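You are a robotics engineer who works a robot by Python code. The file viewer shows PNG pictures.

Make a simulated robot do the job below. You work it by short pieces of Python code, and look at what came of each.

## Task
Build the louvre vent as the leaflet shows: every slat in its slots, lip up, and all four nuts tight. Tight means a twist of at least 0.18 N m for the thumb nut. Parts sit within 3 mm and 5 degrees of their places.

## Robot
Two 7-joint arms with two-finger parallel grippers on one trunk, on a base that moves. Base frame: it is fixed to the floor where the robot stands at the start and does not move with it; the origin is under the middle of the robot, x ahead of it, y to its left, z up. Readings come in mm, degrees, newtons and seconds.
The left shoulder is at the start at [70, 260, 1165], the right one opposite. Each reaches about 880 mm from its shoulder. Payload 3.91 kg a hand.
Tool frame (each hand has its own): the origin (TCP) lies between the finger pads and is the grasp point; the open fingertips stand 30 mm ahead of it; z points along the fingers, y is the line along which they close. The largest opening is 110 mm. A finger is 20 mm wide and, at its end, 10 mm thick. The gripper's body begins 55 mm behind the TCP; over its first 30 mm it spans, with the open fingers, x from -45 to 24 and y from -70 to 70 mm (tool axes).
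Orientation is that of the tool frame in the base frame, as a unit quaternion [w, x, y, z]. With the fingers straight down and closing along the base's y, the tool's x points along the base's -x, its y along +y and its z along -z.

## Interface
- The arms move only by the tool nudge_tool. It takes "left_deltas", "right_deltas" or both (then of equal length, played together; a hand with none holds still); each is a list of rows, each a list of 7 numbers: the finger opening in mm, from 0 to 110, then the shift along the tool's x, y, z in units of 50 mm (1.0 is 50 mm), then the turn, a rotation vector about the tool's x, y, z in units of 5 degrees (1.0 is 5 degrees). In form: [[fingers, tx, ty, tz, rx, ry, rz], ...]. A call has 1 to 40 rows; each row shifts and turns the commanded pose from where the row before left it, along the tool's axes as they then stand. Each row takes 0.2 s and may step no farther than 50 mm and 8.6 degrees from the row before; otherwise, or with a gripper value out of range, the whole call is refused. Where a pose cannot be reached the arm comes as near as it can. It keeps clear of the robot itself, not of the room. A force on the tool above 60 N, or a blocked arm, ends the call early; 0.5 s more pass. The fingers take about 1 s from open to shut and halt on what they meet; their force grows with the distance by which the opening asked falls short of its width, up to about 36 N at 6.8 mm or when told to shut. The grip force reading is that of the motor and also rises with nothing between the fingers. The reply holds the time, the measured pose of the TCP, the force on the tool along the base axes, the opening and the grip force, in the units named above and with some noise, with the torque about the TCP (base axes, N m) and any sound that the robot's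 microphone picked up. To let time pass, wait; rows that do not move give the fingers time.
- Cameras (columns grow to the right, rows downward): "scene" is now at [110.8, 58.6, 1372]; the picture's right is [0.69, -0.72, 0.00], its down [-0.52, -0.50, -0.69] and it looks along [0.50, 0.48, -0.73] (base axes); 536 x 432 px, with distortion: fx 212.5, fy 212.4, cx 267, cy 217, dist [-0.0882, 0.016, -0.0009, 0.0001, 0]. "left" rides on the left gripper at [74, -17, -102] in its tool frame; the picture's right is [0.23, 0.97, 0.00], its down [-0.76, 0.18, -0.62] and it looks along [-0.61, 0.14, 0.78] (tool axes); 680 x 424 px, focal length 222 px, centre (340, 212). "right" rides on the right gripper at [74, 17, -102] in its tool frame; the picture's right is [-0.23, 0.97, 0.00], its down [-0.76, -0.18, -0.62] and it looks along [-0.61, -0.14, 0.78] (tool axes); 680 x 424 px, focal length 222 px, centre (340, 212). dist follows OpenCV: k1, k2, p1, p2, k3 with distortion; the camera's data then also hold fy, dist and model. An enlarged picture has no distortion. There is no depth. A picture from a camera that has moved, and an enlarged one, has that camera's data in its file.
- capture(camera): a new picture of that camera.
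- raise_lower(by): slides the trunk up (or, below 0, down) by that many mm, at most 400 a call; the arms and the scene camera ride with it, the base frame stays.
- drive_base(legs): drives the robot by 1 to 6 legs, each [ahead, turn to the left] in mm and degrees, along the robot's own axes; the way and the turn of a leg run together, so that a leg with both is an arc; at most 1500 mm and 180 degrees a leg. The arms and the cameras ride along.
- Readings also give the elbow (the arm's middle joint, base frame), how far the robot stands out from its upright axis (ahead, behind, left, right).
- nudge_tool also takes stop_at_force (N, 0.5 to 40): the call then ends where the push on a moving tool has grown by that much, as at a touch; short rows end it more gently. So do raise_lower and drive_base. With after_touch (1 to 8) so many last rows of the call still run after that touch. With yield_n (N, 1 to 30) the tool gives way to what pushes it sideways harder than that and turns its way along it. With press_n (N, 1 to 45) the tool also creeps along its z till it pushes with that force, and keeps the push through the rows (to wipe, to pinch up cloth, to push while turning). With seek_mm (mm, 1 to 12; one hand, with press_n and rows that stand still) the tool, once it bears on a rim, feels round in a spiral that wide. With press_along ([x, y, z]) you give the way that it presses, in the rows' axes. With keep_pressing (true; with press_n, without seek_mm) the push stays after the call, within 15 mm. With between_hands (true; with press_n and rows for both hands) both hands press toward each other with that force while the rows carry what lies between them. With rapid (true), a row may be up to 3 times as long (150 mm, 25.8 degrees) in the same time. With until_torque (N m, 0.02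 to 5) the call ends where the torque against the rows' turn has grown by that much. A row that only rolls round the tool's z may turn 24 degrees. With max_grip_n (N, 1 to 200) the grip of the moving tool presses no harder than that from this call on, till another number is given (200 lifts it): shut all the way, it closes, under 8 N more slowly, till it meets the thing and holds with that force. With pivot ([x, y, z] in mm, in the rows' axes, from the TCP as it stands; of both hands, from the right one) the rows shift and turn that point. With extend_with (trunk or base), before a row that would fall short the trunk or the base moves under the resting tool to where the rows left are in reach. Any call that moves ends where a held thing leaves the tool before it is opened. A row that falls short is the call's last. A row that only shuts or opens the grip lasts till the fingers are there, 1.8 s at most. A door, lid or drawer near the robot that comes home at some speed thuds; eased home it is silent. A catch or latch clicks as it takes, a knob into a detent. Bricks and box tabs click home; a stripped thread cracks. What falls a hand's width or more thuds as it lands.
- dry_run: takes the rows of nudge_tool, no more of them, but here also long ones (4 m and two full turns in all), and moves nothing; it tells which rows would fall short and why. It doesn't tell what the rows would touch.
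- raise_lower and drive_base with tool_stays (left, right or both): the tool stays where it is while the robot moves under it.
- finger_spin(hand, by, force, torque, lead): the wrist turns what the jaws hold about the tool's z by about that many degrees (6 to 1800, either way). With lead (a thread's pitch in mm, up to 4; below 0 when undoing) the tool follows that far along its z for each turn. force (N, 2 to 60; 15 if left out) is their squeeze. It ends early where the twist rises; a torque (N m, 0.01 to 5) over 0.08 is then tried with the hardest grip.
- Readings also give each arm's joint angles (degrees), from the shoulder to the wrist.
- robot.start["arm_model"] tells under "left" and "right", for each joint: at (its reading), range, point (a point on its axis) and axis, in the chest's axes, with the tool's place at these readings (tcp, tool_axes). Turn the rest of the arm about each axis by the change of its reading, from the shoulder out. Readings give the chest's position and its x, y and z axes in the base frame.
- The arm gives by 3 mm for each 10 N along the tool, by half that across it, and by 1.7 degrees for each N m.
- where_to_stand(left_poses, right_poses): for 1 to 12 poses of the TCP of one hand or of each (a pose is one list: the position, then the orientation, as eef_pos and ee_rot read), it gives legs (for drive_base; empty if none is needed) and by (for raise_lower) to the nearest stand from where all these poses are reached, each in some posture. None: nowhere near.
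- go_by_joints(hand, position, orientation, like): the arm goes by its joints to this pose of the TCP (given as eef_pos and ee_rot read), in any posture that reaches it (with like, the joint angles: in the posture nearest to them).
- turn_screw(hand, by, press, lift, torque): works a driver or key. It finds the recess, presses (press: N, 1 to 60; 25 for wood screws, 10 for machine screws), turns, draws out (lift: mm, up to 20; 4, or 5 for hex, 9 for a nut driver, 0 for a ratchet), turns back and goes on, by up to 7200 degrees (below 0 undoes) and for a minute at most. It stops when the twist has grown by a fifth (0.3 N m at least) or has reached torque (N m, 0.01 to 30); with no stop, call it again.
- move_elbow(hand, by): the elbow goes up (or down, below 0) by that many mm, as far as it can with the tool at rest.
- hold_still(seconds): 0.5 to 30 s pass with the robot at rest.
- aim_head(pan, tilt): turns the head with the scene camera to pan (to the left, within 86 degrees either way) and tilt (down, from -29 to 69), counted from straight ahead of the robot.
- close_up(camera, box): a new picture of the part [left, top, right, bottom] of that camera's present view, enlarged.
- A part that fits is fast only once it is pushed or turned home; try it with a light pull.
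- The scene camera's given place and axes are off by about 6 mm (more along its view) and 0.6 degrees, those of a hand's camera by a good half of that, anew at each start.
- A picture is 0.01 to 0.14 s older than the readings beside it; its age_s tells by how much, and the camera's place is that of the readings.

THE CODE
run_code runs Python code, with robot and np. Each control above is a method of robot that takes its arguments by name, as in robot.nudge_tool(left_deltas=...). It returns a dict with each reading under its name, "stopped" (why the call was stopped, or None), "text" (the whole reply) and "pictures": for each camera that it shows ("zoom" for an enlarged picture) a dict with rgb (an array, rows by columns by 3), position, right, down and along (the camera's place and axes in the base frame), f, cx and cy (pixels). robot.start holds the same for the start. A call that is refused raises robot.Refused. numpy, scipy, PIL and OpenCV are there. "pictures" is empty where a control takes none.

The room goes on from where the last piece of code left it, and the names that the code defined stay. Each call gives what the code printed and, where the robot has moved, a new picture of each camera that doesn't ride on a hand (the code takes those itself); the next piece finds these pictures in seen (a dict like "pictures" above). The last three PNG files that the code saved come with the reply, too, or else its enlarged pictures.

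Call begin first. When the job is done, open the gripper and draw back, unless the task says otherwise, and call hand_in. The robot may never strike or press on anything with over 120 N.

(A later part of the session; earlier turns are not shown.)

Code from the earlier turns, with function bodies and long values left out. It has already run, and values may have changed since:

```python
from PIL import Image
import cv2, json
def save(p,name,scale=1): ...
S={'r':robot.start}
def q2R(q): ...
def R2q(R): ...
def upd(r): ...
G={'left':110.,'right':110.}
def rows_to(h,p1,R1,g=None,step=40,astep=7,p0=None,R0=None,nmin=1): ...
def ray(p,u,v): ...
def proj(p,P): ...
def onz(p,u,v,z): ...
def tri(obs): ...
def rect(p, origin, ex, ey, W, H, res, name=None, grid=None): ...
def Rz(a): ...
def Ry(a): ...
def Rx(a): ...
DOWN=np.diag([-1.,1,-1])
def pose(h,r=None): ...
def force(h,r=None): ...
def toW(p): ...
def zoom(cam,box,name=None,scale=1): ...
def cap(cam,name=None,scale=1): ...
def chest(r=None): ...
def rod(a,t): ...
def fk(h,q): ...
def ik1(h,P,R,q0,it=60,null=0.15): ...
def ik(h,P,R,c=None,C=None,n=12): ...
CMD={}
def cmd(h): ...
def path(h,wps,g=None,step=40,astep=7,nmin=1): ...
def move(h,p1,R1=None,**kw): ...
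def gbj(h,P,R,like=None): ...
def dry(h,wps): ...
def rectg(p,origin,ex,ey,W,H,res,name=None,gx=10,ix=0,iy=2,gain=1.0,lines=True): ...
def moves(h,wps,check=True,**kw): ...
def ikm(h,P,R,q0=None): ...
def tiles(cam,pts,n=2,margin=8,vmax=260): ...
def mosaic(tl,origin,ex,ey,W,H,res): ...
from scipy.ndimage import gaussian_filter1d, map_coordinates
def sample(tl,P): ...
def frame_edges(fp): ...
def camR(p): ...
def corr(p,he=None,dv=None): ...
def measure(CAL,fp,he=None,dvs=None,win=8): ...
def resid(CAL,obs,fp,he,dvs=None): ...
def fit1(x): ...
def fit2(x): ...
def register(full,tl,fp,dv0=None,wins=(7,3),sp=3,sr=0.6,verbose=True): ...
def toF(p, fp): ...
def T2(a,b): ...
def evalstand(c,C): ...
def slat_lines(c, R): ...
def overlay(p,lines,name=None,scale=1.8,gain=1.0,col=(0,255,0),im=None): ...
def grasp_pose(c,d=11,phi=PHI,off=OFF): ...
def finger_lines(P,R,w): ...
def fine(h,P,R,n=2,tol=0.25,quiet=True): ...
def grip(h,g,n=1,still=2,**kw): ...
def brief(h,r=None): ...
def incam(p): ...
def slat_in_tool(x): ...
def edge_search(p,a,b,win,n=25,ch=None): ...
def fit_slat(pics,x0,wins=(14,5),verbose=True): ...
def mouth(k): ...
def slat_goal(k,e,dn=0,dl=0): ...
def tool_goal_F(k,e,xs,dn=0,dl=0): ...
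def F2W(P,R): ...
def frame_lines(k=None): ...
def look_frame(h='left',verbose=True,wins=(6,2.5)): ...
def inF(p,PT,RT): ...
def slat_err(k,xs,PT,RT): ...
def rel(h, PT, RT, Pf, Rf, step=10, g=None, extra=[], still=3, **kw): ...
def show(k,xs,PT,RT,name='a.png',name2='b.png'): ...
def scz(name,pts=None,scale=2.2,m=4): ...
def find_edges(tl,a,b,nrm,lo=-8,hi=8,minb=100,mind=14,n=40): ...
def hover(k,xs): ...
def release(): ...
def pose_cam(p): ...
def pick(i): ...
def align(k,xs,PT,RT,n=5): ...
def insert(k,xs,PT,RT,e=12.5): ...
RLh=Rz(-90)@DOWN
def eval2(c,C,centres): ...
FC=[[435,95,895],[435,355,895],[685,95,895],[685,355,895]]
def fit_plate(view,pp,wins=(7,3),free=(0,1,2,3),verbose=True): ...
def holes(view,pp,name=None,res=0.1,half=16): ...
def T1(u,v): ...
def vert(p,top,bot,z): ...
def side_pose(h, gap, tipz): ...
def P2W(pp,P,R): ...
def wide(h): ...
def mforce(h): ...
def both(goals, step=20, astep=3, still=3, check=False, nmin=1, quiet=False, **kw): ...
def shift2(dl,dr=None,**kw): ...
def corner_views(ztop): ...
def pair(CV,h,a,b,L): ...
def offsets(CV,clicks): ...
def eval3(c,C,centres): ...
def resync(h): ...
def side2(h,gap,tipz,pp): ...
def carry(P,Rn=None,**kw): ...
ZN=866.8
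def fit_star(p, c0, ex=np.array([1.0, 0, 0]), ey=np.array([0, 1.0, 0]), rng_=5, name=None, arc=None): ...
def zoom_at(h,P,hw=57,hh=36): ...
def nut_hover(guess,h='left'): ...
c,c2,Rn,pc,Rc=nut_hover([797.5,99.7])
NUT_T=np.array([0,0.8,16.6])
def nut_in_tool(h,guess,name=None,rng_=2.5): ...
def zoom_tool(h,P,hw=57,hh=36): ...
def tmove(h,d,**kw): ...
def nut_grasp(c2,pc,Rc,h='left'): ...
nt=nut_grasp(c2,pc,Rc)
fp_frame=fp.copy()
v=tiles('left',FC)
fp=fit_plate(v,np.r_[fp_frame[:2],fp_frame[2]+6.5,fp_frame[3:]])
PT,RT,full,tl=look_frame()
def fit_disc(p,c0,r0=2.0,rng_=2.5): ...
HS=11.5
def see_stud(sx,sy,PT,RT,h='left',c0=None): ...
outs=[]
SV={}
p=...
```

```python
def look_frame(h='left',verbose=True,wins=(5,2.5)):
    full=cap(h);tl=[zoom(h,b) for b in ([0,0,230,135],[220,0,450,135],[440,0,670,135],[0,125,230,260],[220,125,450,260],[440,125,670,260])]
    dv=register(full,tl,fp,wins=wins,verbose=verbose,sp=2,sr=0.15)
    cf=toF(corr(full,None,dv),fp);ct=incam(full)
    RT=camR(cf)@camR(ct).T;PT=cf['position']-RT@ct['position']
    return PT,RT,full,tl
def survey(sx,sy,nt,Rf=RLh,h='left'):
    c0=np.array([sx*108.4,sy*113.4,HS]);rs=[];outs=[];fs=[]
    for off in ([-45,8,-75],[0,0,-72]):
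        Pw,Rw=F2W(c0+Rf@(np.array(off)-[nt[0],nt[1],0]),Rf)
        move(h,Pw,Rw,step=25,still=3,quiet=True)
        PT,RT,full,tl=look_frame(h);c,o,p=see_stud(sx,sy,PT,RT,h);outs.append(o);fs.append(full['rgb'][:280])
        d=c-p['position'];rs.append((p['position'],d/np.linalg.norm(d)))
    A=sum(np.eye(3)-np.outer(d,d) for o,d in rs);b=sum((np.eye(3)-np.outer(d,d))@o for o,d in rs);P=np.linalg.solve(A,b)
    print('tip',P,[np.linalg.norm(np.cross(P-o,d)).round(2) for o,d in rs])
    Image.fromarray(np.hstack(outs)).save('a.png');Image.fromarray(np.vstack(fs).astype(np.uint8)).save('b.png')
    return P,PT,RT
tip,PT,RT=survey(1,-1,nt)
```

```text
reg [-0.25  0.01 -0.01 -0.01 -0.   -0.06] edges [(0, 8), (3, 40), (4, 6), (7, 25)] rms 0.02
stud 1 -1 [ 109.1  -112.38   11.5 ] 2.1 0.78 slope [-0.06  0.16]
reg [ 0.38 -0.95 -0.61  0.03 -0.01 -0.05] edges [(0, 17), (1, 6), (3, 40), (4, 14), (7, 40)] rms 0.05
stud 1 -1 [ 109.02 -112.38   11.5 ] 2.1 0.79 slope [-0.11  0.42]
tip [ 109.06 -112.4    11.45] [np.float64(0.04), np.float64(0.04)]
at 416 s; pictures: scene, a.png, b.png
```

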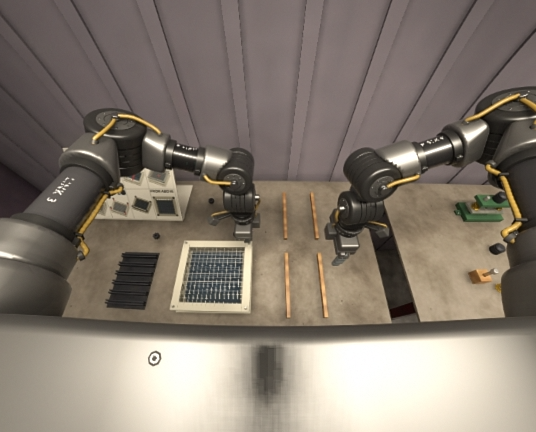

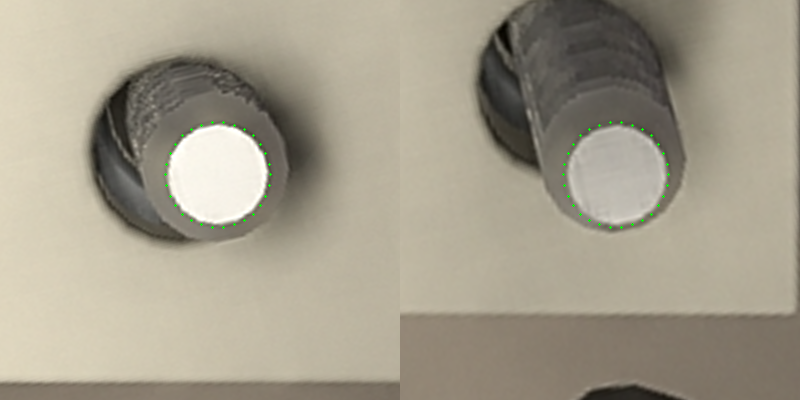

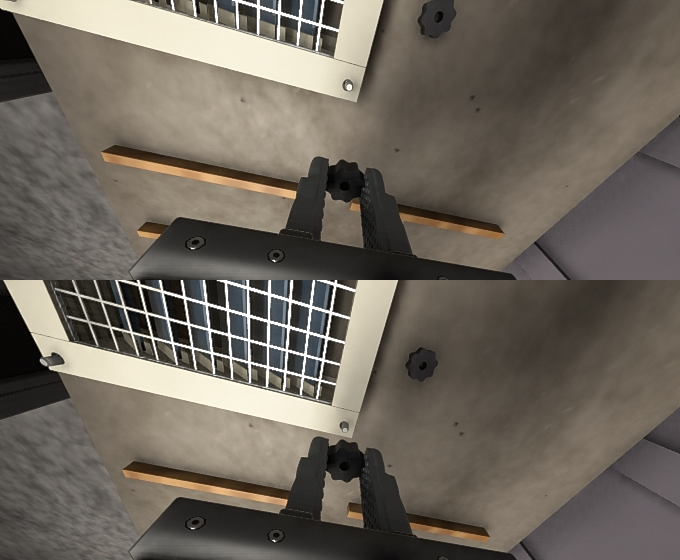

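```python
NH=16.5
def nut_err(tip,nt,PT,RT):
    b=PT+RT@(nt+[0,0,NH]);e=b-tip;print('nut bottom - tip',e,'tilt',np.degrees(RT[:2,2]));return e
def nut_align(tip,nt,PT,RT,gap=3,Rf=RLh,h='left'):
    r=rel(h,PT,RT,tip+[0,0,gap+2]-Rf@(nt+[0,0,NH]),Rf,step=8)
    for it in range(5):
        PT,RT,full,tl=look_frame(h);e=nut_err(tip,nt,PT,RT)
        if np.hypot(e[0],e[1])<0.35 and e[2]<gap+1: break
        r=rel(h,PT,RT,PT-np.array([0.85*e[0],0.85*e[1],e[2]-gap]),RT,step=3,still=2)
    return PT,RT,e
PT,RT,e=nut_align(tip,nt,PT,RT)
z=zoom_tool('left',[0,0,33]);save(z,'a.png',1.5)
print(S['r']['text'])
```

```text
left t 417.8 p [665.8 110.3 950.3] z [0.0, 0.0, -1.0] y [1.0, -0.007, 0.0] F [ 0.4 -0.2 -0.2] M [ 0.    0.01 -0.03] w 24.0 gf 36.0 stop None q [79, 8, -114, 95, -65, -13, 87] meanF [-0.1  0.3 -0.3]
reg [-0.12 -0.02  0.33  0.02 -0.04 -0.02] edges [(0, 16), (3, 37), (4, 14), (7, 40)] rms 0.04
nut bottom - tip [ 0.22 -0.61  4.76] tilt [ 0.15 -0.12]
left t 418.5 p [664.8 110.  950.9] z [0.0, 0.0, -1.0] y [1.0, -0.007, 0.0] F [-0.6 -0.3 -0.1] M [-0.01  0.    0.  ] w 24.0 gf 36.1 stop None q [79, 8, -114, 95, -65, -13, 87] meanF [ 0.  -0.1 -0.4]
reg [-0.    0.25 -0.51  0.04 -0.13 -0.06] edges [(0, 16), (3, 37), (4, 15), (7, 40)] rms 0.04
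nut bottom - tip [-0.33 -0.59  3.49] tilt [ 0.11 -0.05]
left t 419.3 p [664.4 110.6 949.4] z [0.0, 0.0, -1.0] y [1.0, -0.007, 0.0] F [-0.7  0.6 -0.2] M [-0.    0.02 -0.02] w 24.0 gf 36.1 stop None q [79, 8, -114, 95, -65, -13, 87] meanF [ 0. -0.  0.]
reg [ 1.36 -0.5   0.26  0.01 -0.1   0.02] edges [(0, 16), (3, 37), (4, 15), (7, 40)] rms 0.05
nut bottom - tip [-0.12  0.23  2.03] tilt [0.06 0.04]
time: 419.3
left_eef_pos: [553.4, 383.9, 949.4]
left_ee_rot: [0.0, 0.538, 0.843, 0.0]
left_contact_force: [-0.9, 0.2, -0.2]
left_mean force: [0.02, -0.03, 0.0]
left_moment: [-0.01, 0.02, -0.02]
left_gripper_width: 24.0
left_finger_force: 36.1
left_joint angles: [78.8, 7.6, -114.3, 95.1, -65.1, -13.4, 87.0]
left_elbow: [463.9, 575.6, 1317.9]
right_eef_pos: [605.0, 120.6, 1040.5]
right_ee_rot: [-0.004, 0.845, -0.535, 0.0]
right_contact_force: [0.0, -0.7, -0.1]
right_mean force: [-0.17, 0.07, -0.29]
right_moment: [-0.02, -0.01, 0.01]
right_gripper_width: 89.9
right_finger_force: 0.0
right_joint angles: [91.5, 26.3, -117.0, 128.5, -67.9, -15.2, 98.5]
right_elbow: [734.6, -51.7, 1398.5]
left joints allow a turn about the tool's z of: [270.0, -90.0]
trunk travel left (down, up): [-913.0, 27.0]
robot x, y, heading: [185.8, 134.2, 25.0]
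stands out: [510.0, 284.0, 349.0, 477.0]
chest position: [183.5, 134.8, 1402.9]
chest axes: [[0.9072, 0.4207, -0.0002], [-0.4207, 0.9072, 0.0001], [0.0002, 0.0, 1.0]]
head pan, tilt: [0.1, 57.9]
at 419 s; pictures: scene, a.png
```

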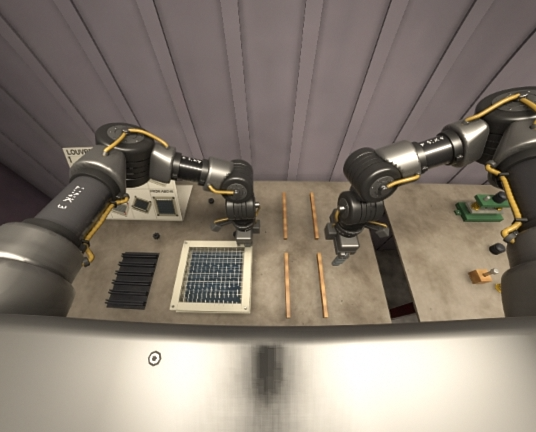

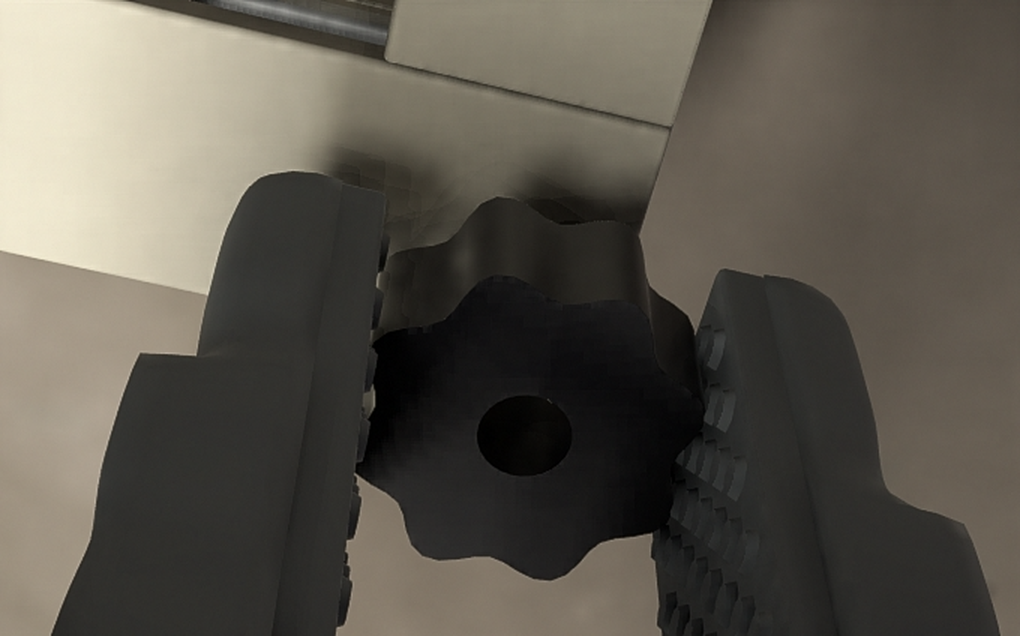

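```python
def nut_seat(tip,nt,h='left',F=3):
    for i in range(14):
        tmove(h,[0,0,0.7],still=3,quiet=True,check=False);f=mforce(h);print(i,f.round(1),end='; ')
        if f[2]>F: break
    print()
    PT,RT,full,tl=look_frame(h);return nut_err(tip,nt,PT,RT)
e=nut_seat(tip,nt)
```

```text
0 [-0.2 -0.4 -0.1]; 1 [-0.5  0.1 -0.2]; 2 [-0.1  0.  -0.2]; 3 [ 0.1 -0.2 -0.2]; 4 [ 0.4 -0.   0.2]; 5 [-0.1  0.  -0.5]; 6 [-0.  -0.2 -0. ]; 7 [ 0.3 -1.3  0.5]; 8 [ 0.3 -0.5  2.2]; 9 [-0.3 -1.7  0.5]; 10 [-0.2 -2.4  0.7]; 11 [-0.4 -2.8  0.6]; 12 [-0.7 -0.8  0.5]; 13 [-0.3 -1.6  0.2]; 
reg [ 0.38  0.27 -0.13  0.03 -0.05 -0.  ] edges [(0, 15), (3, 37), (4, 14), (7, 39)] rms 0.04
nut bottom - tip [ 0.33 -0.67 -7.31] tilt [ 0.08 -0.15]
at 432 s; pictures: scene, 1000_zoom.png, 1001_zoom.png, 1002_zoom.png
```

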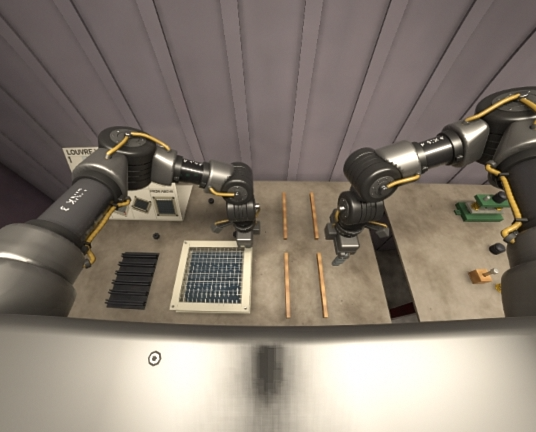

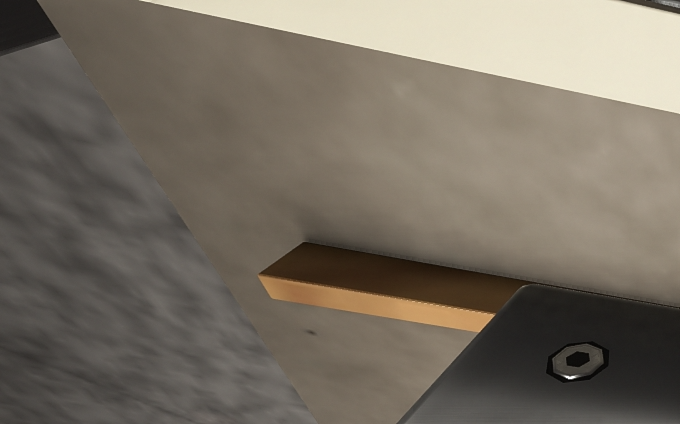

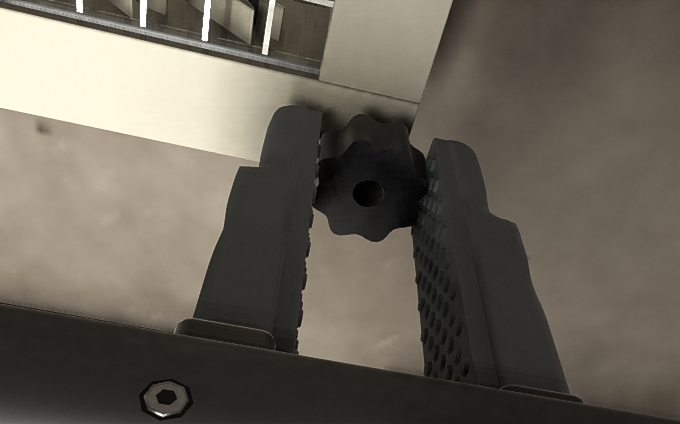

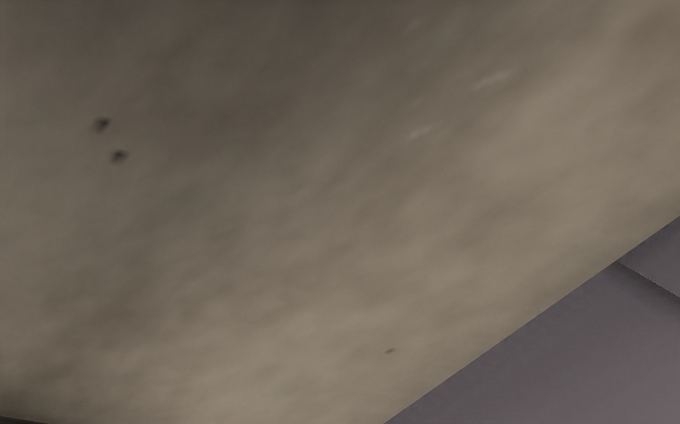

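```python
c,a,sc_,s_,o=nut_in_tool('left',NUT_T,'a.png');print(c,a,sc_,s_)
p,R=cmd('left');move('left',p+[0,-0.5,0],R,still=3)
def nut_seat(tip,nt,h='left',F=3,n=14):
    for i in range(n):
        f=mforce(h);p,R=cmd(h)
        d=np.array([0,0,-0.7]);d[:2]=np.where(np.abs(f[:2])>0.9,0.2*f[:2],0)
        move(h,p+d,R,still=3,quiet=True,check=False);f=mforce(h);print(i,f.round(1),end='; ')
        if f[2]>F: break
    print()
    PT,RT,full,tl=look_frame(h);return nut_err(tip,nt,PT,RT)
e=nut_seat(tip,nt,n=7)
```

```text
[-0.13  0.84 16.6 ] 22.32819263965606 1.0050070950991543 1.5515818270969466
left t 432.8 p [665.4 111.  939.7] z [0.0, 0.0, -1.0] y [1.0, -0.007, 0.0] F [-0.6 -1.   0.9] M [-0.04  0.04 -0.03] w 24.0 gf 36.4 stop None q [78, 7, -115, 94, -64, -14, 86] meanF [-0.1 -0.9  0.1]
0 [-0.2 -0.3 -0.2]; 1 [-0.3 -0.5  0.4]; 2 [1.  0.3 2.2]; 3 [0.  0.6 2.9]; 4 [-0.1  0.7  5.6]; 
reg [ 0.34 -0.18 -0.1   0.01 -0.09 -0.04] edges [(0, 16), (3, 37), (4, 14), (7, 39)] rms 0.04
nut bottom - tip [ 0.22 -0.98 -8.28] tilt [0.12 0.03]
at 437 s; pictures: scene, a.png
```

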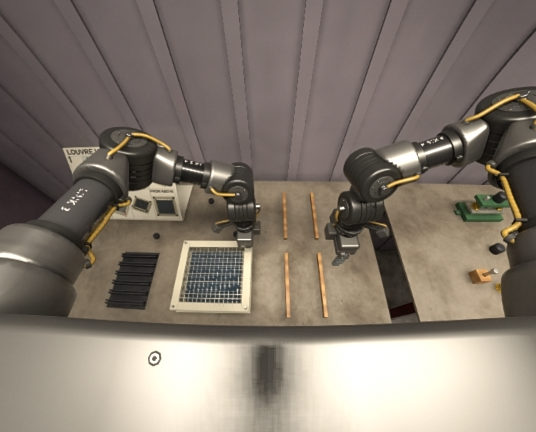

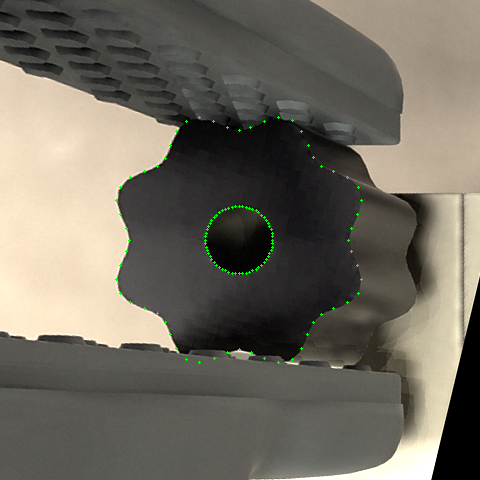

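```python
def turn(h,deg,lead=1.0,per=12,still=3,dz=0,**kw):
    n=int(np.ceil(abs(deg)/per));a=deg/n;z=(lead*deg/360+dz)
    rows=[[float(G[h]),0,0,0,0,0,a/5] for i in range(n)] if abs(z)<1e-9 else None
    if rows is None:
        n=max(n,int(np.ceil(abs(deg)/8.5)));a=deg/n;rows=[[float(G[h]),0,0,z/n/50,0,0,a/5] for i in range(n)]
    p,R=cmd(h);out=None
    rows=rows+[[float(G[h]),0,0,0,0,0,0]]*still
    for i in range(0,len(rows),40):
        r=upd(robot.nudge_tool(**{h+'_deltas':rows[i:i+40]},**kw))
        if r['stopped']: break
    if r['stopped'] or 'out of reach' in r['text']: CMD.pop(h,None);brief(h)
    else: CMD[h]=(p+R[:,2]*z,R@Rz(deg))
    print('turn',deg,'F',mforce(h).round(1),'M',force(h)[1],'z',pose(h)[0].round(1),'q7',r[h+'_joint angles'][6],'w',r[h+'_gripper_width'],[l for l in r['text'].split('\n') if 'sound' in l or 'heard' in l])
    return r
for i in range(4):
    r=turn('left',60,lead=0.8)
    if r['stopped'] or abs(force('left')[1][2])>0.12: break
```

```text
turn 60 F [-0.3  1.1  5.5] M [-0.01  0.03 -0.01] z [664.4 110.4 937.6] q7 29.6 w 24.0 []
turn 60 F [-1.1  1.1  5.2] M [0.01 0.05 0.03] z [664.4 110.7 937.4] q7 -30.4 w 24.0 []
turn 60 F [-0.9  1.2  5.3] M [-0.02  0.01 -0.01] z [665.5 110.8 939.6] q7 -90.5 w 24.0 []
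turn 60 F [2.2 0.9 6.2] M [0.   0.1  0.02] z [665.6 110.6 939.5] q7 -149.3 w 24.0 []
at 447 s; pictures: scene
```

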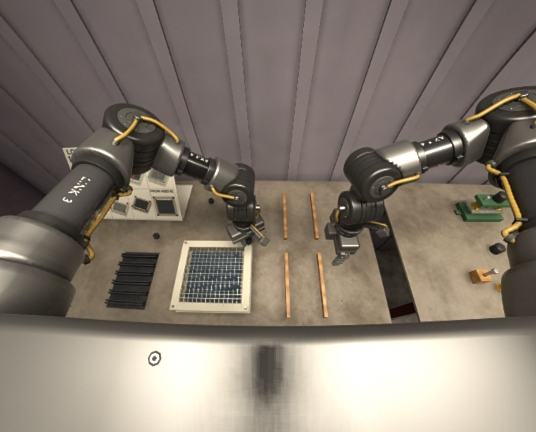

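```python
def pull_test(h='left',n=6):
    d=0
    for i in range(n):
        tmove(h,[0,0,-0.7],still=3,quiet=True,check=False);d+=0.7;f=mforce(h);print('pull',round(d,1),f.round(1),end='; ')
        if f[2]<-2: break
    print();return d,f[2]<-2
d,ok=pull_test();print(ok)
```

```text
pull 0.7 [0.3 0.6 3.4]; pull 1.4 [-0.1  0.5  0.9]; pull 2.1 [-0.6  0.7  0.3]; pull 2.8 [-0.6  0.2 -3. ]; 
True
at 450 s; pictures: scene
```

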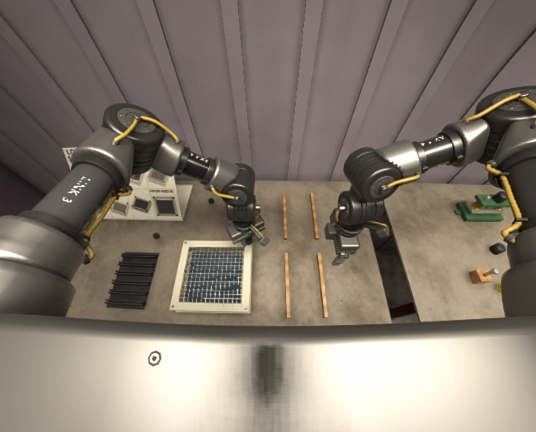

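```python
tmove('left',[0,0,0.9],still=2,check=False)
grip('left',36,still=1)
turn('left',-225,lead=0,per=20,still=1)
r=upd(robot.finger_spin(hand='left',by=1440,force=15,torque=0.28,lead=1.0));CMD.pop('left',None);brief('left');G['left']=r['left_gripper_width']
z=zoom_tool('left',[0,0,25]);save(z,'a.png',1.5)
```

```text
left t 450.8 p [665.7 110.7 939.5] z [-0.0, 0.002, -1.0] y [-0.492, 0.871, 0.002] F [-2.1 -0.4 -2.4] M [-0.02  0.01  0.  ] w 24.0 gf 35.8 stop None q [84, 3, -127, 95, -53, -9, -149] meanF [-1.  -0.2 -3. ]
left t 451.6 p [666.6 111.2 937.9] z [-0.0, 0.002, -1.0] y [-0.492, 0.871, 0.002] F [-0.5  0.5 -0.2] M [ 0.02 -0.01 -0.03] w 35.9 gf 0.0 stop None q [84, 3, -127, 95, -53, -8, -149] meanF [-0.5  0.2 -0.5]
turn -225 F [-0.1 -0.9  0.3] M [ 0.01 -0.02  0.01] z [666.7 109.6 939. ] q7 67.5 w 35.9 []
left t 514.6 p [665.4 109.9 934.6] z [0.006, 0.002, -1.0] y [-0.405, 0.914, -0.001] F [-0.1 -0.2  0.1] M [0.02 0.01 0.  ] w 38.4 gf 0.2 stop None q [79, 6, -117, 94, -63, -13, -159] meanF [-0.  -0.   0.1]
   > fingers rolled: 1130.0
   > strokes: 7
at 515 s; pictures: scene, a.png
```

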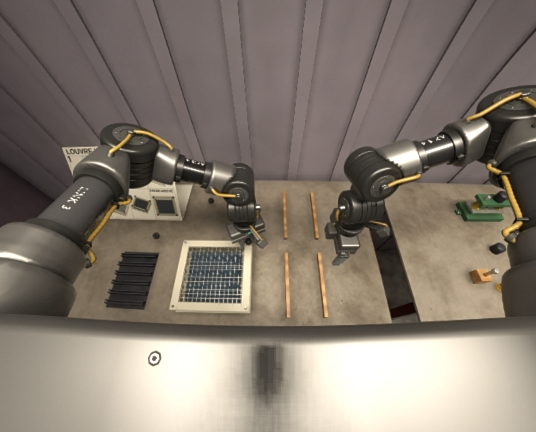

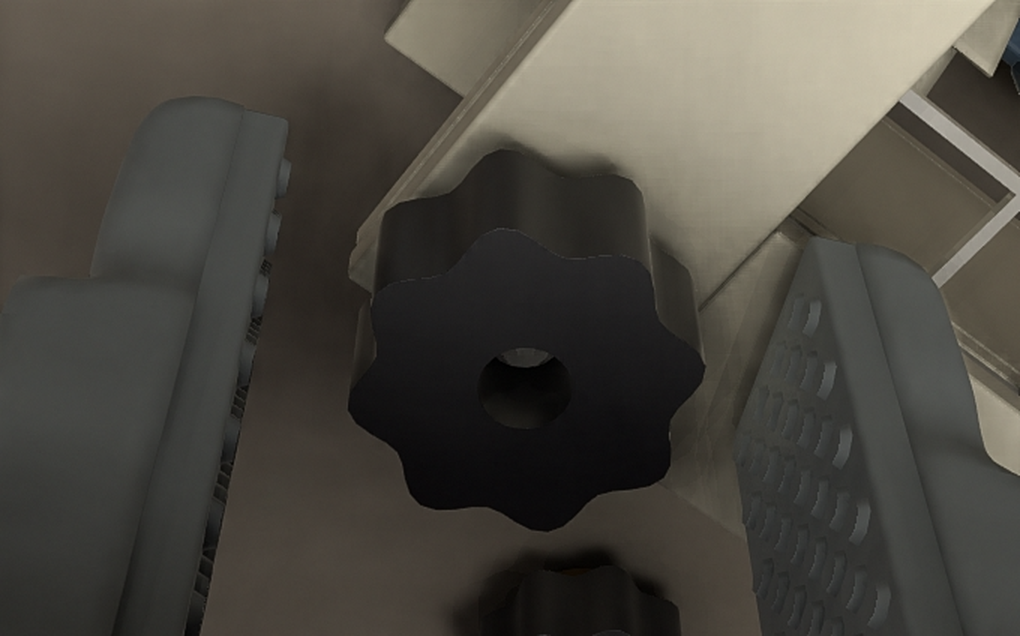

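```python
print(r['text'][-900:]);print(r['stopped'],[k for k in r if k not in robot.start])
resync('left')
c,a,sc_,s_,o=nut_in_tool('left',NUT_T,'a.png');print(c,a,sc_,s_)
```

```text
[0.0, -0.2, 0.1]
left_mean force: [-0.02, -0.03, 0.11]
left_moment: [0.01, 0.02, 0.0]
left_gripper_width: 38.4
left_finger_force: 0.2
left_joint angles: [78.7, 6.5, -116.9, 93.6, -62.6, -13.2, -159.0]
left_elbow: [465.8, 568.0, 1312.7]
right_eef_pos: [605.9, 119.3, 1040.2]
right_ee_rot: [-0.003, 0.845, -0.534, 0.001]
right_contact_force: [0.4, -0.8, 1.0]
right_mean force: [-0.2, -0.02, -0.05]
right_moment: [-0.03, -0.02, 0.02]
right_gripper_width: 89.9
right_finger_force: 0.0
right_joint angles: [91.8, 26.3, -116.8, 128.8, -68.0, -14.9, 98.7]
right_elbow: [734.9, -51.6, 1399.3]
trunk travel left (down, up): [-911.0, 29.0]
robot x, y, heading: [185.8, 134.2, 25.0]
stands out: [509.0, 284.0, 343.0, 478.0]
chest position: [182.9, 135.7, 1399.8]
chest axes: [[0.9072, 0.4207, -0.0002], [-0.4207, 0.9072, 0.0001], [0.0002, 0.0, 1.0]]
head pan, tilt: [0.1, 57.9]
fingers rolled: 1130.0
strokes: 7
None ['left_mean force', 'right_mean force', 'fingers rolled', 'strokes']
[-0.58  0.91 16.6 ] 23.469284337910956 1.0023014218708686 1.4229040938086541
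at 515 s; pictures: a.png
```

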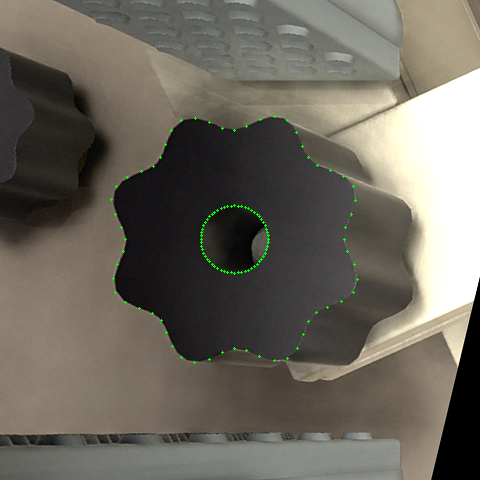

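```python
G['left']=38
turn('left',-225+1,lead=0,per=20,still=1)
grip('left',0,still=2)
def twist(h='left',n=4):
    ms=[]
    for i in range(n):
        r=upd(robot.hold_still(seconds=0.5));ms.append(force(h)[1][2])
    return float(np.mean(ms))
print('twist0',twist(n=2))
for i in range(8):
    r=turn('left',3 if i<3 else 8,lead=1.0,per=3)
    if r['stopped'] or force('left')[1][2]>0.12: break
```

```text
turn -224 F [-1.1 -0.4  0.1] M [ 0.01 -0.   -0.02] z [665.4 110.1 934.5] q7 61.8 w 38.4 []
left t 518.5 p [666.3 110.6 934.1] z [0.002, 0.001, -1.0] y [0.927, -0.374, 0.001] F [-0.2  0.1 -0.6] M [-0.03  0.    0.  ] w 23.2 gf 35.9 stop None q [73, 9, -108, 92, -70, -17, 61] meanF [-0.3 -0.   0.2]
twist0 0.02
turn 3 F [-0.6  0.3 -0. ] M [0.02 0.02 0.03] z [666.3 110.6 934.1] q7 58.6 w 23.2 []
turn 3 F [-0.8  0.2  0.3] M [-0.01  0.08  0.02] z [666.3 110.6 934.1] q7 55.7 w 23.2 []
turn 3 F [-0.8  0.3  0.2] M [0.01 0.03 0.03] z [666.3 110.6 934.1] q7 52.8 w 23.2 []
turn 8 F [-0.5  0.2 -0.2] M [-0.03 -0.05 -0.01] z [666.3 110.6 934. ] q7 45.6 w 23.2 []
turn 8 F [-0.6 -0.1  0.1] M [-0.03  0.01 -0.02] z [666.4 110.5 934. ] q7 37.8 w 23.2 []
turn 8 F [-0.4  0.4  0.6] M [-0.    0.02  0.  ] z [666.4 110.5 934. ] q7 30.3 w 23.2 []
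turn 8 F [-0.4 -0.4 -0.1] M [-0.03 -0.02  0.04] z [666.4 110.5 934. ] q7 22.7 w 23.2 []
turn 8 F [-0.5  0.5  0.4] M [-0.24  0.04  0.03] z [666.4 110.5 934. ] q7 15.0 w 23.2 []
at 529 s; pictures: scene
```

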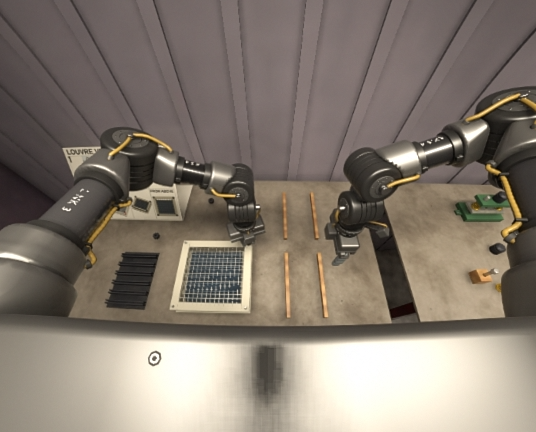

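```python
upd(robot.hold_still(seconds=0.5));brief('left')
r=turn('left',150,lead=1.0,per=4,until_torque=0.1)
brief('left')
```

```text
left t 529.2 p [666.4 110.5 934. ] z [0.002, 0.002, -1.0] y [0.327, -0.945, -0.001] F [-1.2  2.   1.2] M [-0.3  -0.    0.02] w 23.2 gf 35.7 stop None q [78, 7, -116, 93, -64, -14, 15] meanF [-0.8  0.8  0.2]
left t 532.6 p [666.4 110.4 934. ] z [0.003, -0.003, -1.0] y [-0.156, -0.988, 0.003] F [ 2.6 -0.3  1.6] M [ 0.   -0.01 -0.12] w 23.2 gf 36.0 stop stopped in row 8 (left hand): the torque grew by the amount asked; the commanded pose is now the measured one q [81, 6, -121, 94, -59, -12, -11] 
   > stopped in row 8 (left hand): the torque grew by the amount asked; the commanded pose is now the measured one
turn 150 F [ 2.6 -0.3  1.6] M [ 0.   -0.01 -0.12] z [666.4 110.4 934. ] q7 -10.8 w 23.2 []
left t 532.6 p [666.4 110.4 934. ] z [0.003, -0.003, -1.0] y [-0.156, -0.988, 0.003] F [ 2.6 -0.3  1.6] M [ 0.   -0.01 -0.12] w 23.2 gf 36.0 stop stopped in row 8 (left hand): the torque grew by the amount asked; the commanded pose is now the measured one q [81, 6, -121, 94, -59, -12, -11] 
   > stopped in row 8 (left hand): the torque grew by the amount asked; the commanded pose is now the measured one
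at 533 s; pictures: scene
```

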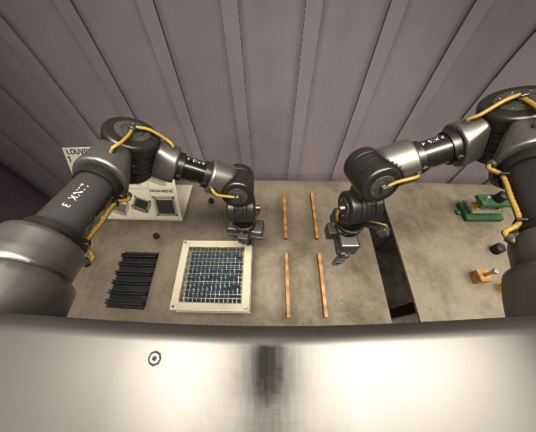

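```python
def tighten(h='left',goal=0.28,nmax=60,stepdeg=1.0):
    tot=0;log=[]
    for i in range(nmax):
        rows=[[float(G[h]),0,0,0,0,0,stepdeg/5],[float(G[h]),0,0,0,0,0,0],[float(G[h]),0,0,0,0,0,0]]
        r=upd(robot.nudge_tool(**{h+'_deltas':rows}));tot+=stepdeg
        m=force(h)[1][2];log.append((tot,round(float(m),2)))
        ex=[l for l in r['text'].split('\n') if l.split(':')[0] not in robot.start and not l.startswith('at ') and 'joints allow' not in l and 'mean force' not in l]
        if ex: print(ex)
        if r['stopped']: break
        if m>goal-0.02:
            m=twist(h,3);log.append(('mean',round(m,3)))
            if m>goal-0.02: break
    CMD.pop(h,None);print(log);brief(h);return m
m=tighten(nmax=25)
```

```text
[(1.0, 0.18), (2.0, 0.14), (3.0, 0.16), (4.0, 0.14), (5.0, 0.18), (6.0, 0.16), (7.0, 0.12), (8.0, 0.15), (9.0, 0.16), (10.0, 0.06), (11.0, 0.18), (12.0, 0.13), (13.0, 0.18), (14.0, 0.13), (15.0, 0.16), (16.0, 0.14), (17.0, 0.15), (18.0, 0.21), (19.0, 0.18), (20.0, 0.21), (21.0, 0.18), (22.0, 0.18), (23.0, 0.21), (24.0, 0.24), (25.0, 0.21)]
left t 550.3 p [666.3 110.4 933.9] z [0.004, -0.005, -1.0] y [-0.544, -0.839, 0.002] F [ 2.7 -0.4  0.3] M [0.04 0.03 0.21] w 23.2 gf 35.6 stop None q [82, 4, -124, 95, -56, -10, -33] meanF [2.7 0.1 0.2]
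at 550 s; pictures: scene
```

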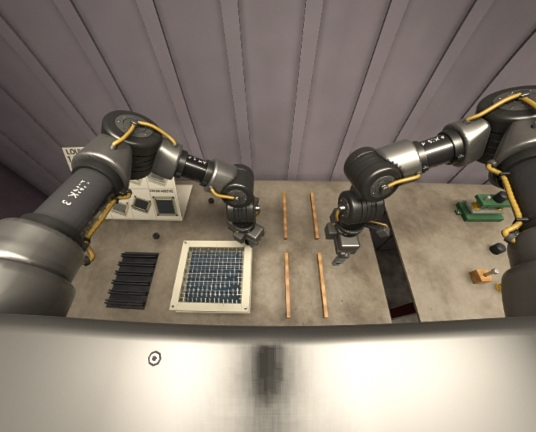

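```python
c,a,sc_,s_,o1=nut_in_tool('left',NUT_T);print(c,a,sc_,s_)
m=tighten(goal=0.31,nmax=25,stepdeg=1.5)
c,a,sc_,s_,o2=nut_in_tool('left',NUT_T);print(c,a,sc_,s_)
Image.fromarray(np.hstack([o1,o2])).save('a.png')
scz('b.png');
```

```text
[-0.98  0.91 16.6 ] 23.300713935475198 1.0075131941592186 1.5944375944601714
[(1.5, 0.23), (3.0, 0.2), (4.5, 0.26), (6.0, 0.19), (7.5, 0.2), (9.0, 0.22), (10.5, 0.25), (12.0, 0.26), (13.5, 0.24), (15.0, 0.24), (16.5, 0.21), (18.0, 0.25), (19.5, 0.27), (21.0, 0.23), (22.5, 0.31), ('mean', 0.17), (24.0, 0.22), (25.5, 0.2), (27.0, 0.35), ('mean', 0.153), (28.5, 0.28), (30.0, 0.32), ('mean', 0.153), (31.5, 0.3), ('mean', 0.153), (33.0, 0.35), ('mean', 0.15), (34.5, 0.31), ('mean', 0.177), (36.0, 0.36), ('mean', 0.207), (37.5, 0.33), ('mean', 0.18)]
left t 579.9 p [666.2 110.3 933.9] z [0.001, -0.004, -1.0] y [-0.943, -0.332, 0.0] F [-0.7 -3.   0.7] M [-0.03  0.03  0.11] w 23.2 gf 35.8 stop None q [84, 4, -126, 95, -53, -9, -70] meanF [-0.6 -2.7  0.3]
[-0.96  0.92 16.6 ] 23.057813059478626 1.0098364495023637 1.5572442751802409
at 580 s; pictures: scene, a.png, b.png
```

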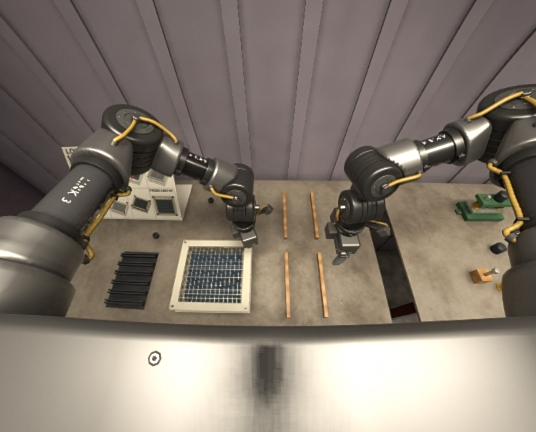

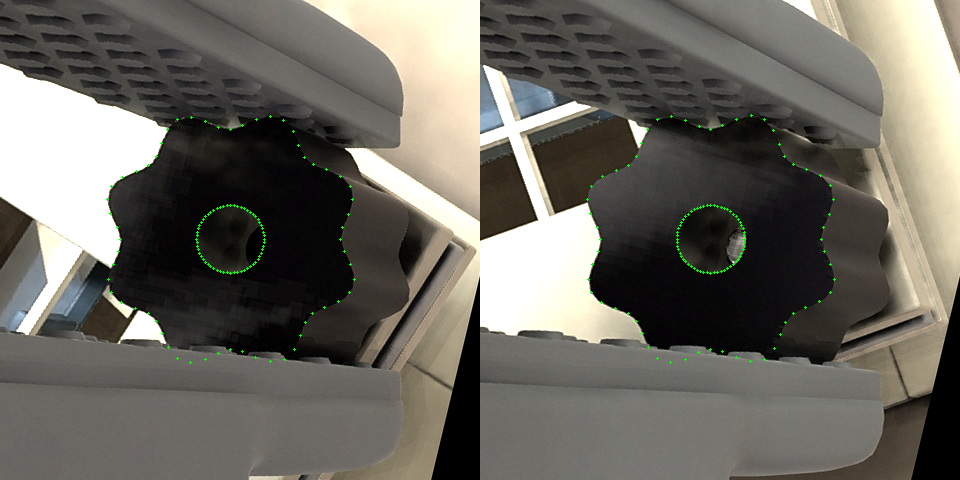

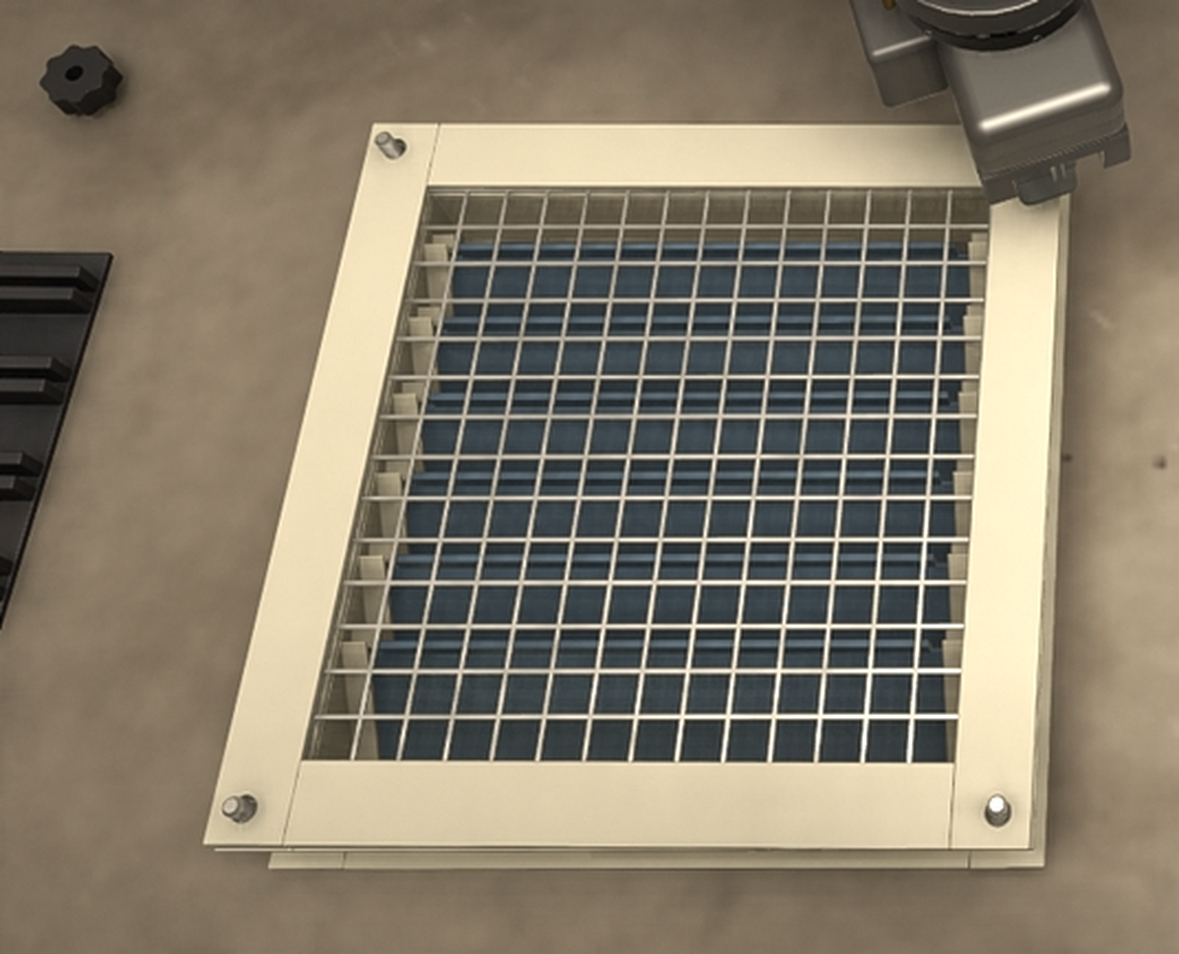

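```python
grip('left',40,still=1);resync('left')
p,R=cmd('left')
moves('left',[(p+[0,0,45],R),(p+[0,0,45],Rz(-180)@DOWN),(p+[20,20,50],RLh)],step=15,still=2)
c,c2,Rn,pc,Rc=nut_hover([884,279])
```

```text
left t 580.7 p [665.1 111.9 934.2] z [0.001, 0.001, -1.0] y [-0.946, -0.324, -0.002] F [-0.  -0.1  0.3] M [-0.   -0.01 -0.01] w 40.4 gf 0.1 stop None q [84, 3, -127, 95, -54, -9, -70] meanF [-0.1 -0.6  0.3]
left t 586.6 p [685.5 130.5 984.3] z [0.002, -0.003, -1.0] y [1.0, 0.002, 0.002] F [ 0.5 -0.9  0.3] M [-0.   -0.01  0.01] w 40.4 gf 0.1 stop None q [81, 12, -109, 97, -70, -11, 85] meanF [ 0.1 -0.2  0.1]
view1 [883.96 284.66 866.8 ] 23.215330734634833 0.994964565468806 1.4870548645046806
view2 [884.83 283.78 866.8 ] 23.127412067933886 0.998925017315832 1.6613156078421323
nut in tool [-0.12  0.57 42.55] cmd-cam [-0.17  0.65 -0.55]
at 592 s; pictures: scene, a.png
```

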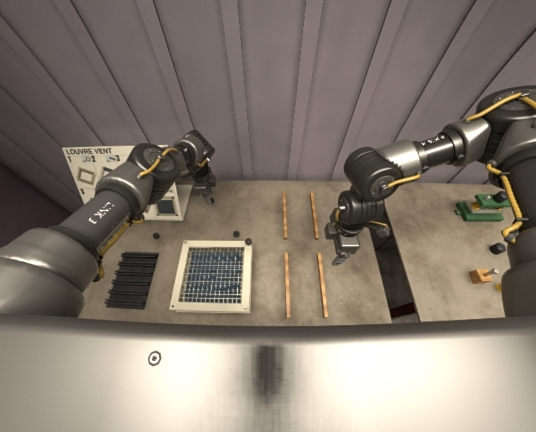

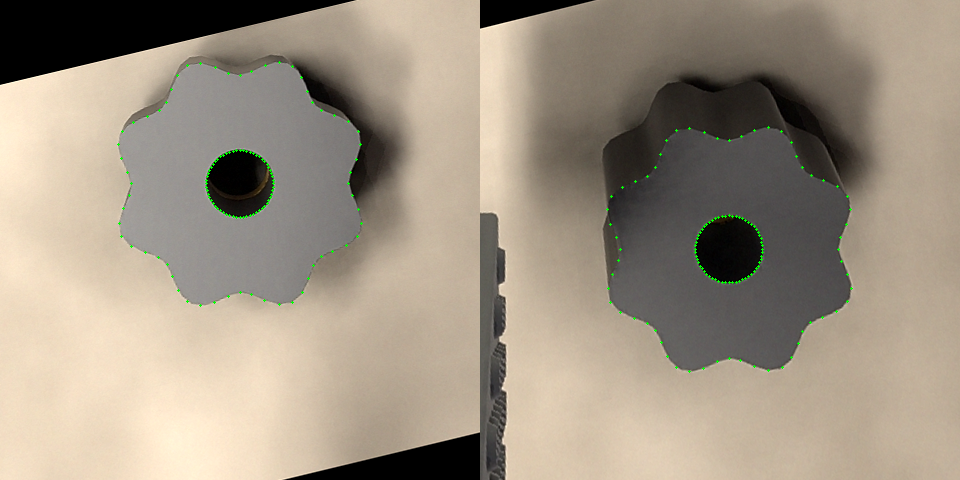

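```python
nt=nut_grasp(c2,pc,Rc);Image.open('a.png').save('c.png')
moves('left',[([860,280,985],RLh),([700,280,990],RLh)],step=30,still=1)
tip,PT,RT=survey(1,1,nt)
```

```text
left t 593.5 p [882.2 283.7 883.9] z [0.005, -0.004, -1.0] y [1.0, 0.008, 0.005] F [0.7 0.8 0.6] M [0.   0.01 0.05] w 44.3 gf 0.0 stop None q [70, -1, -146, 18, -42, 39, 49] meanF [ 0.4  0.1 -0.2]
in tool [ 1.65  1.39 16.6 ] 22.58390644947135 0.986781234002083 1.528108873505968
in tool [ 0.04  1.15 16.6 ] 22.47601107260473 0.9889679214180258 1.5723761230485036
left t 595.6 p [883.7 284.9 884.7] z [0.002, -0.003, -1.0] y [1.0, 0.008, 0.002] F [ 0.2  0.2 -0.4] M [ 0.01 -0.02  0.01] w 23.4 gf 36.3 stop None q [69, -1, -146, 16, -43, 40, 47] meanF [-0.1 -0.2  0.1]
gripped [-0.02  0.62 16.6 ] 21.965750225305563 0.9878190160740423 1.5643245517013846
left t 596.6 p [883.9 285.5 914.4] z [0.004, -0.002, -1.0] y [1.0, 0.008, 0.004] F [ 0.   0.5 -0.2] M [0. 0. 0.] w 23.4 gf 36.4 stop None q [72, 1, -132, 19, -55, 30, 35] meanF [-0.7 -0.1  0.1]
lifted [ 0.01  0.57 16.6 ] 21.956939283612513 0.9889869278455591 1.568687153930728
left t 599.1 p [700.8 280.3 990.7] z [-0.003, 0.001, -1.0] y [1.0, 0.0, -0.003] F [ 0.4  0.4 -0.3] M [ 0.   -0.01  0.02] w 23.4 gf 35.6 stop None q [82, 34, -108, 103, -70, -12, 69] 
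reg [-0.17 -1.6  -0.53  0.06 -0.04 -0.07] edges [(0, 17), (1, 39), (2, 29), (4, 9), (5, 37), (6, 38)] rms 0.07
stud 1 1 [107.74 113.94  11.5 ] 2.1 0.82 slope [-0.05  0.15]
reg [ 0.44 -1.89  0.21 -0.03 -0.07 -0.05] edges [(0, 13), (1, 38), (2, 40), (5, 33), (6, 37)] rms 0.05
stud 1 1 [107.66 114.02  11.5 ] 2.1 0.77 slope [-0.1  0.4]
tip [107.73 113.88  11.13] [np.float64(0.03), np.float64(0.03)]
at 601 s; pictures: scene, c.png, a.png, b.png
```

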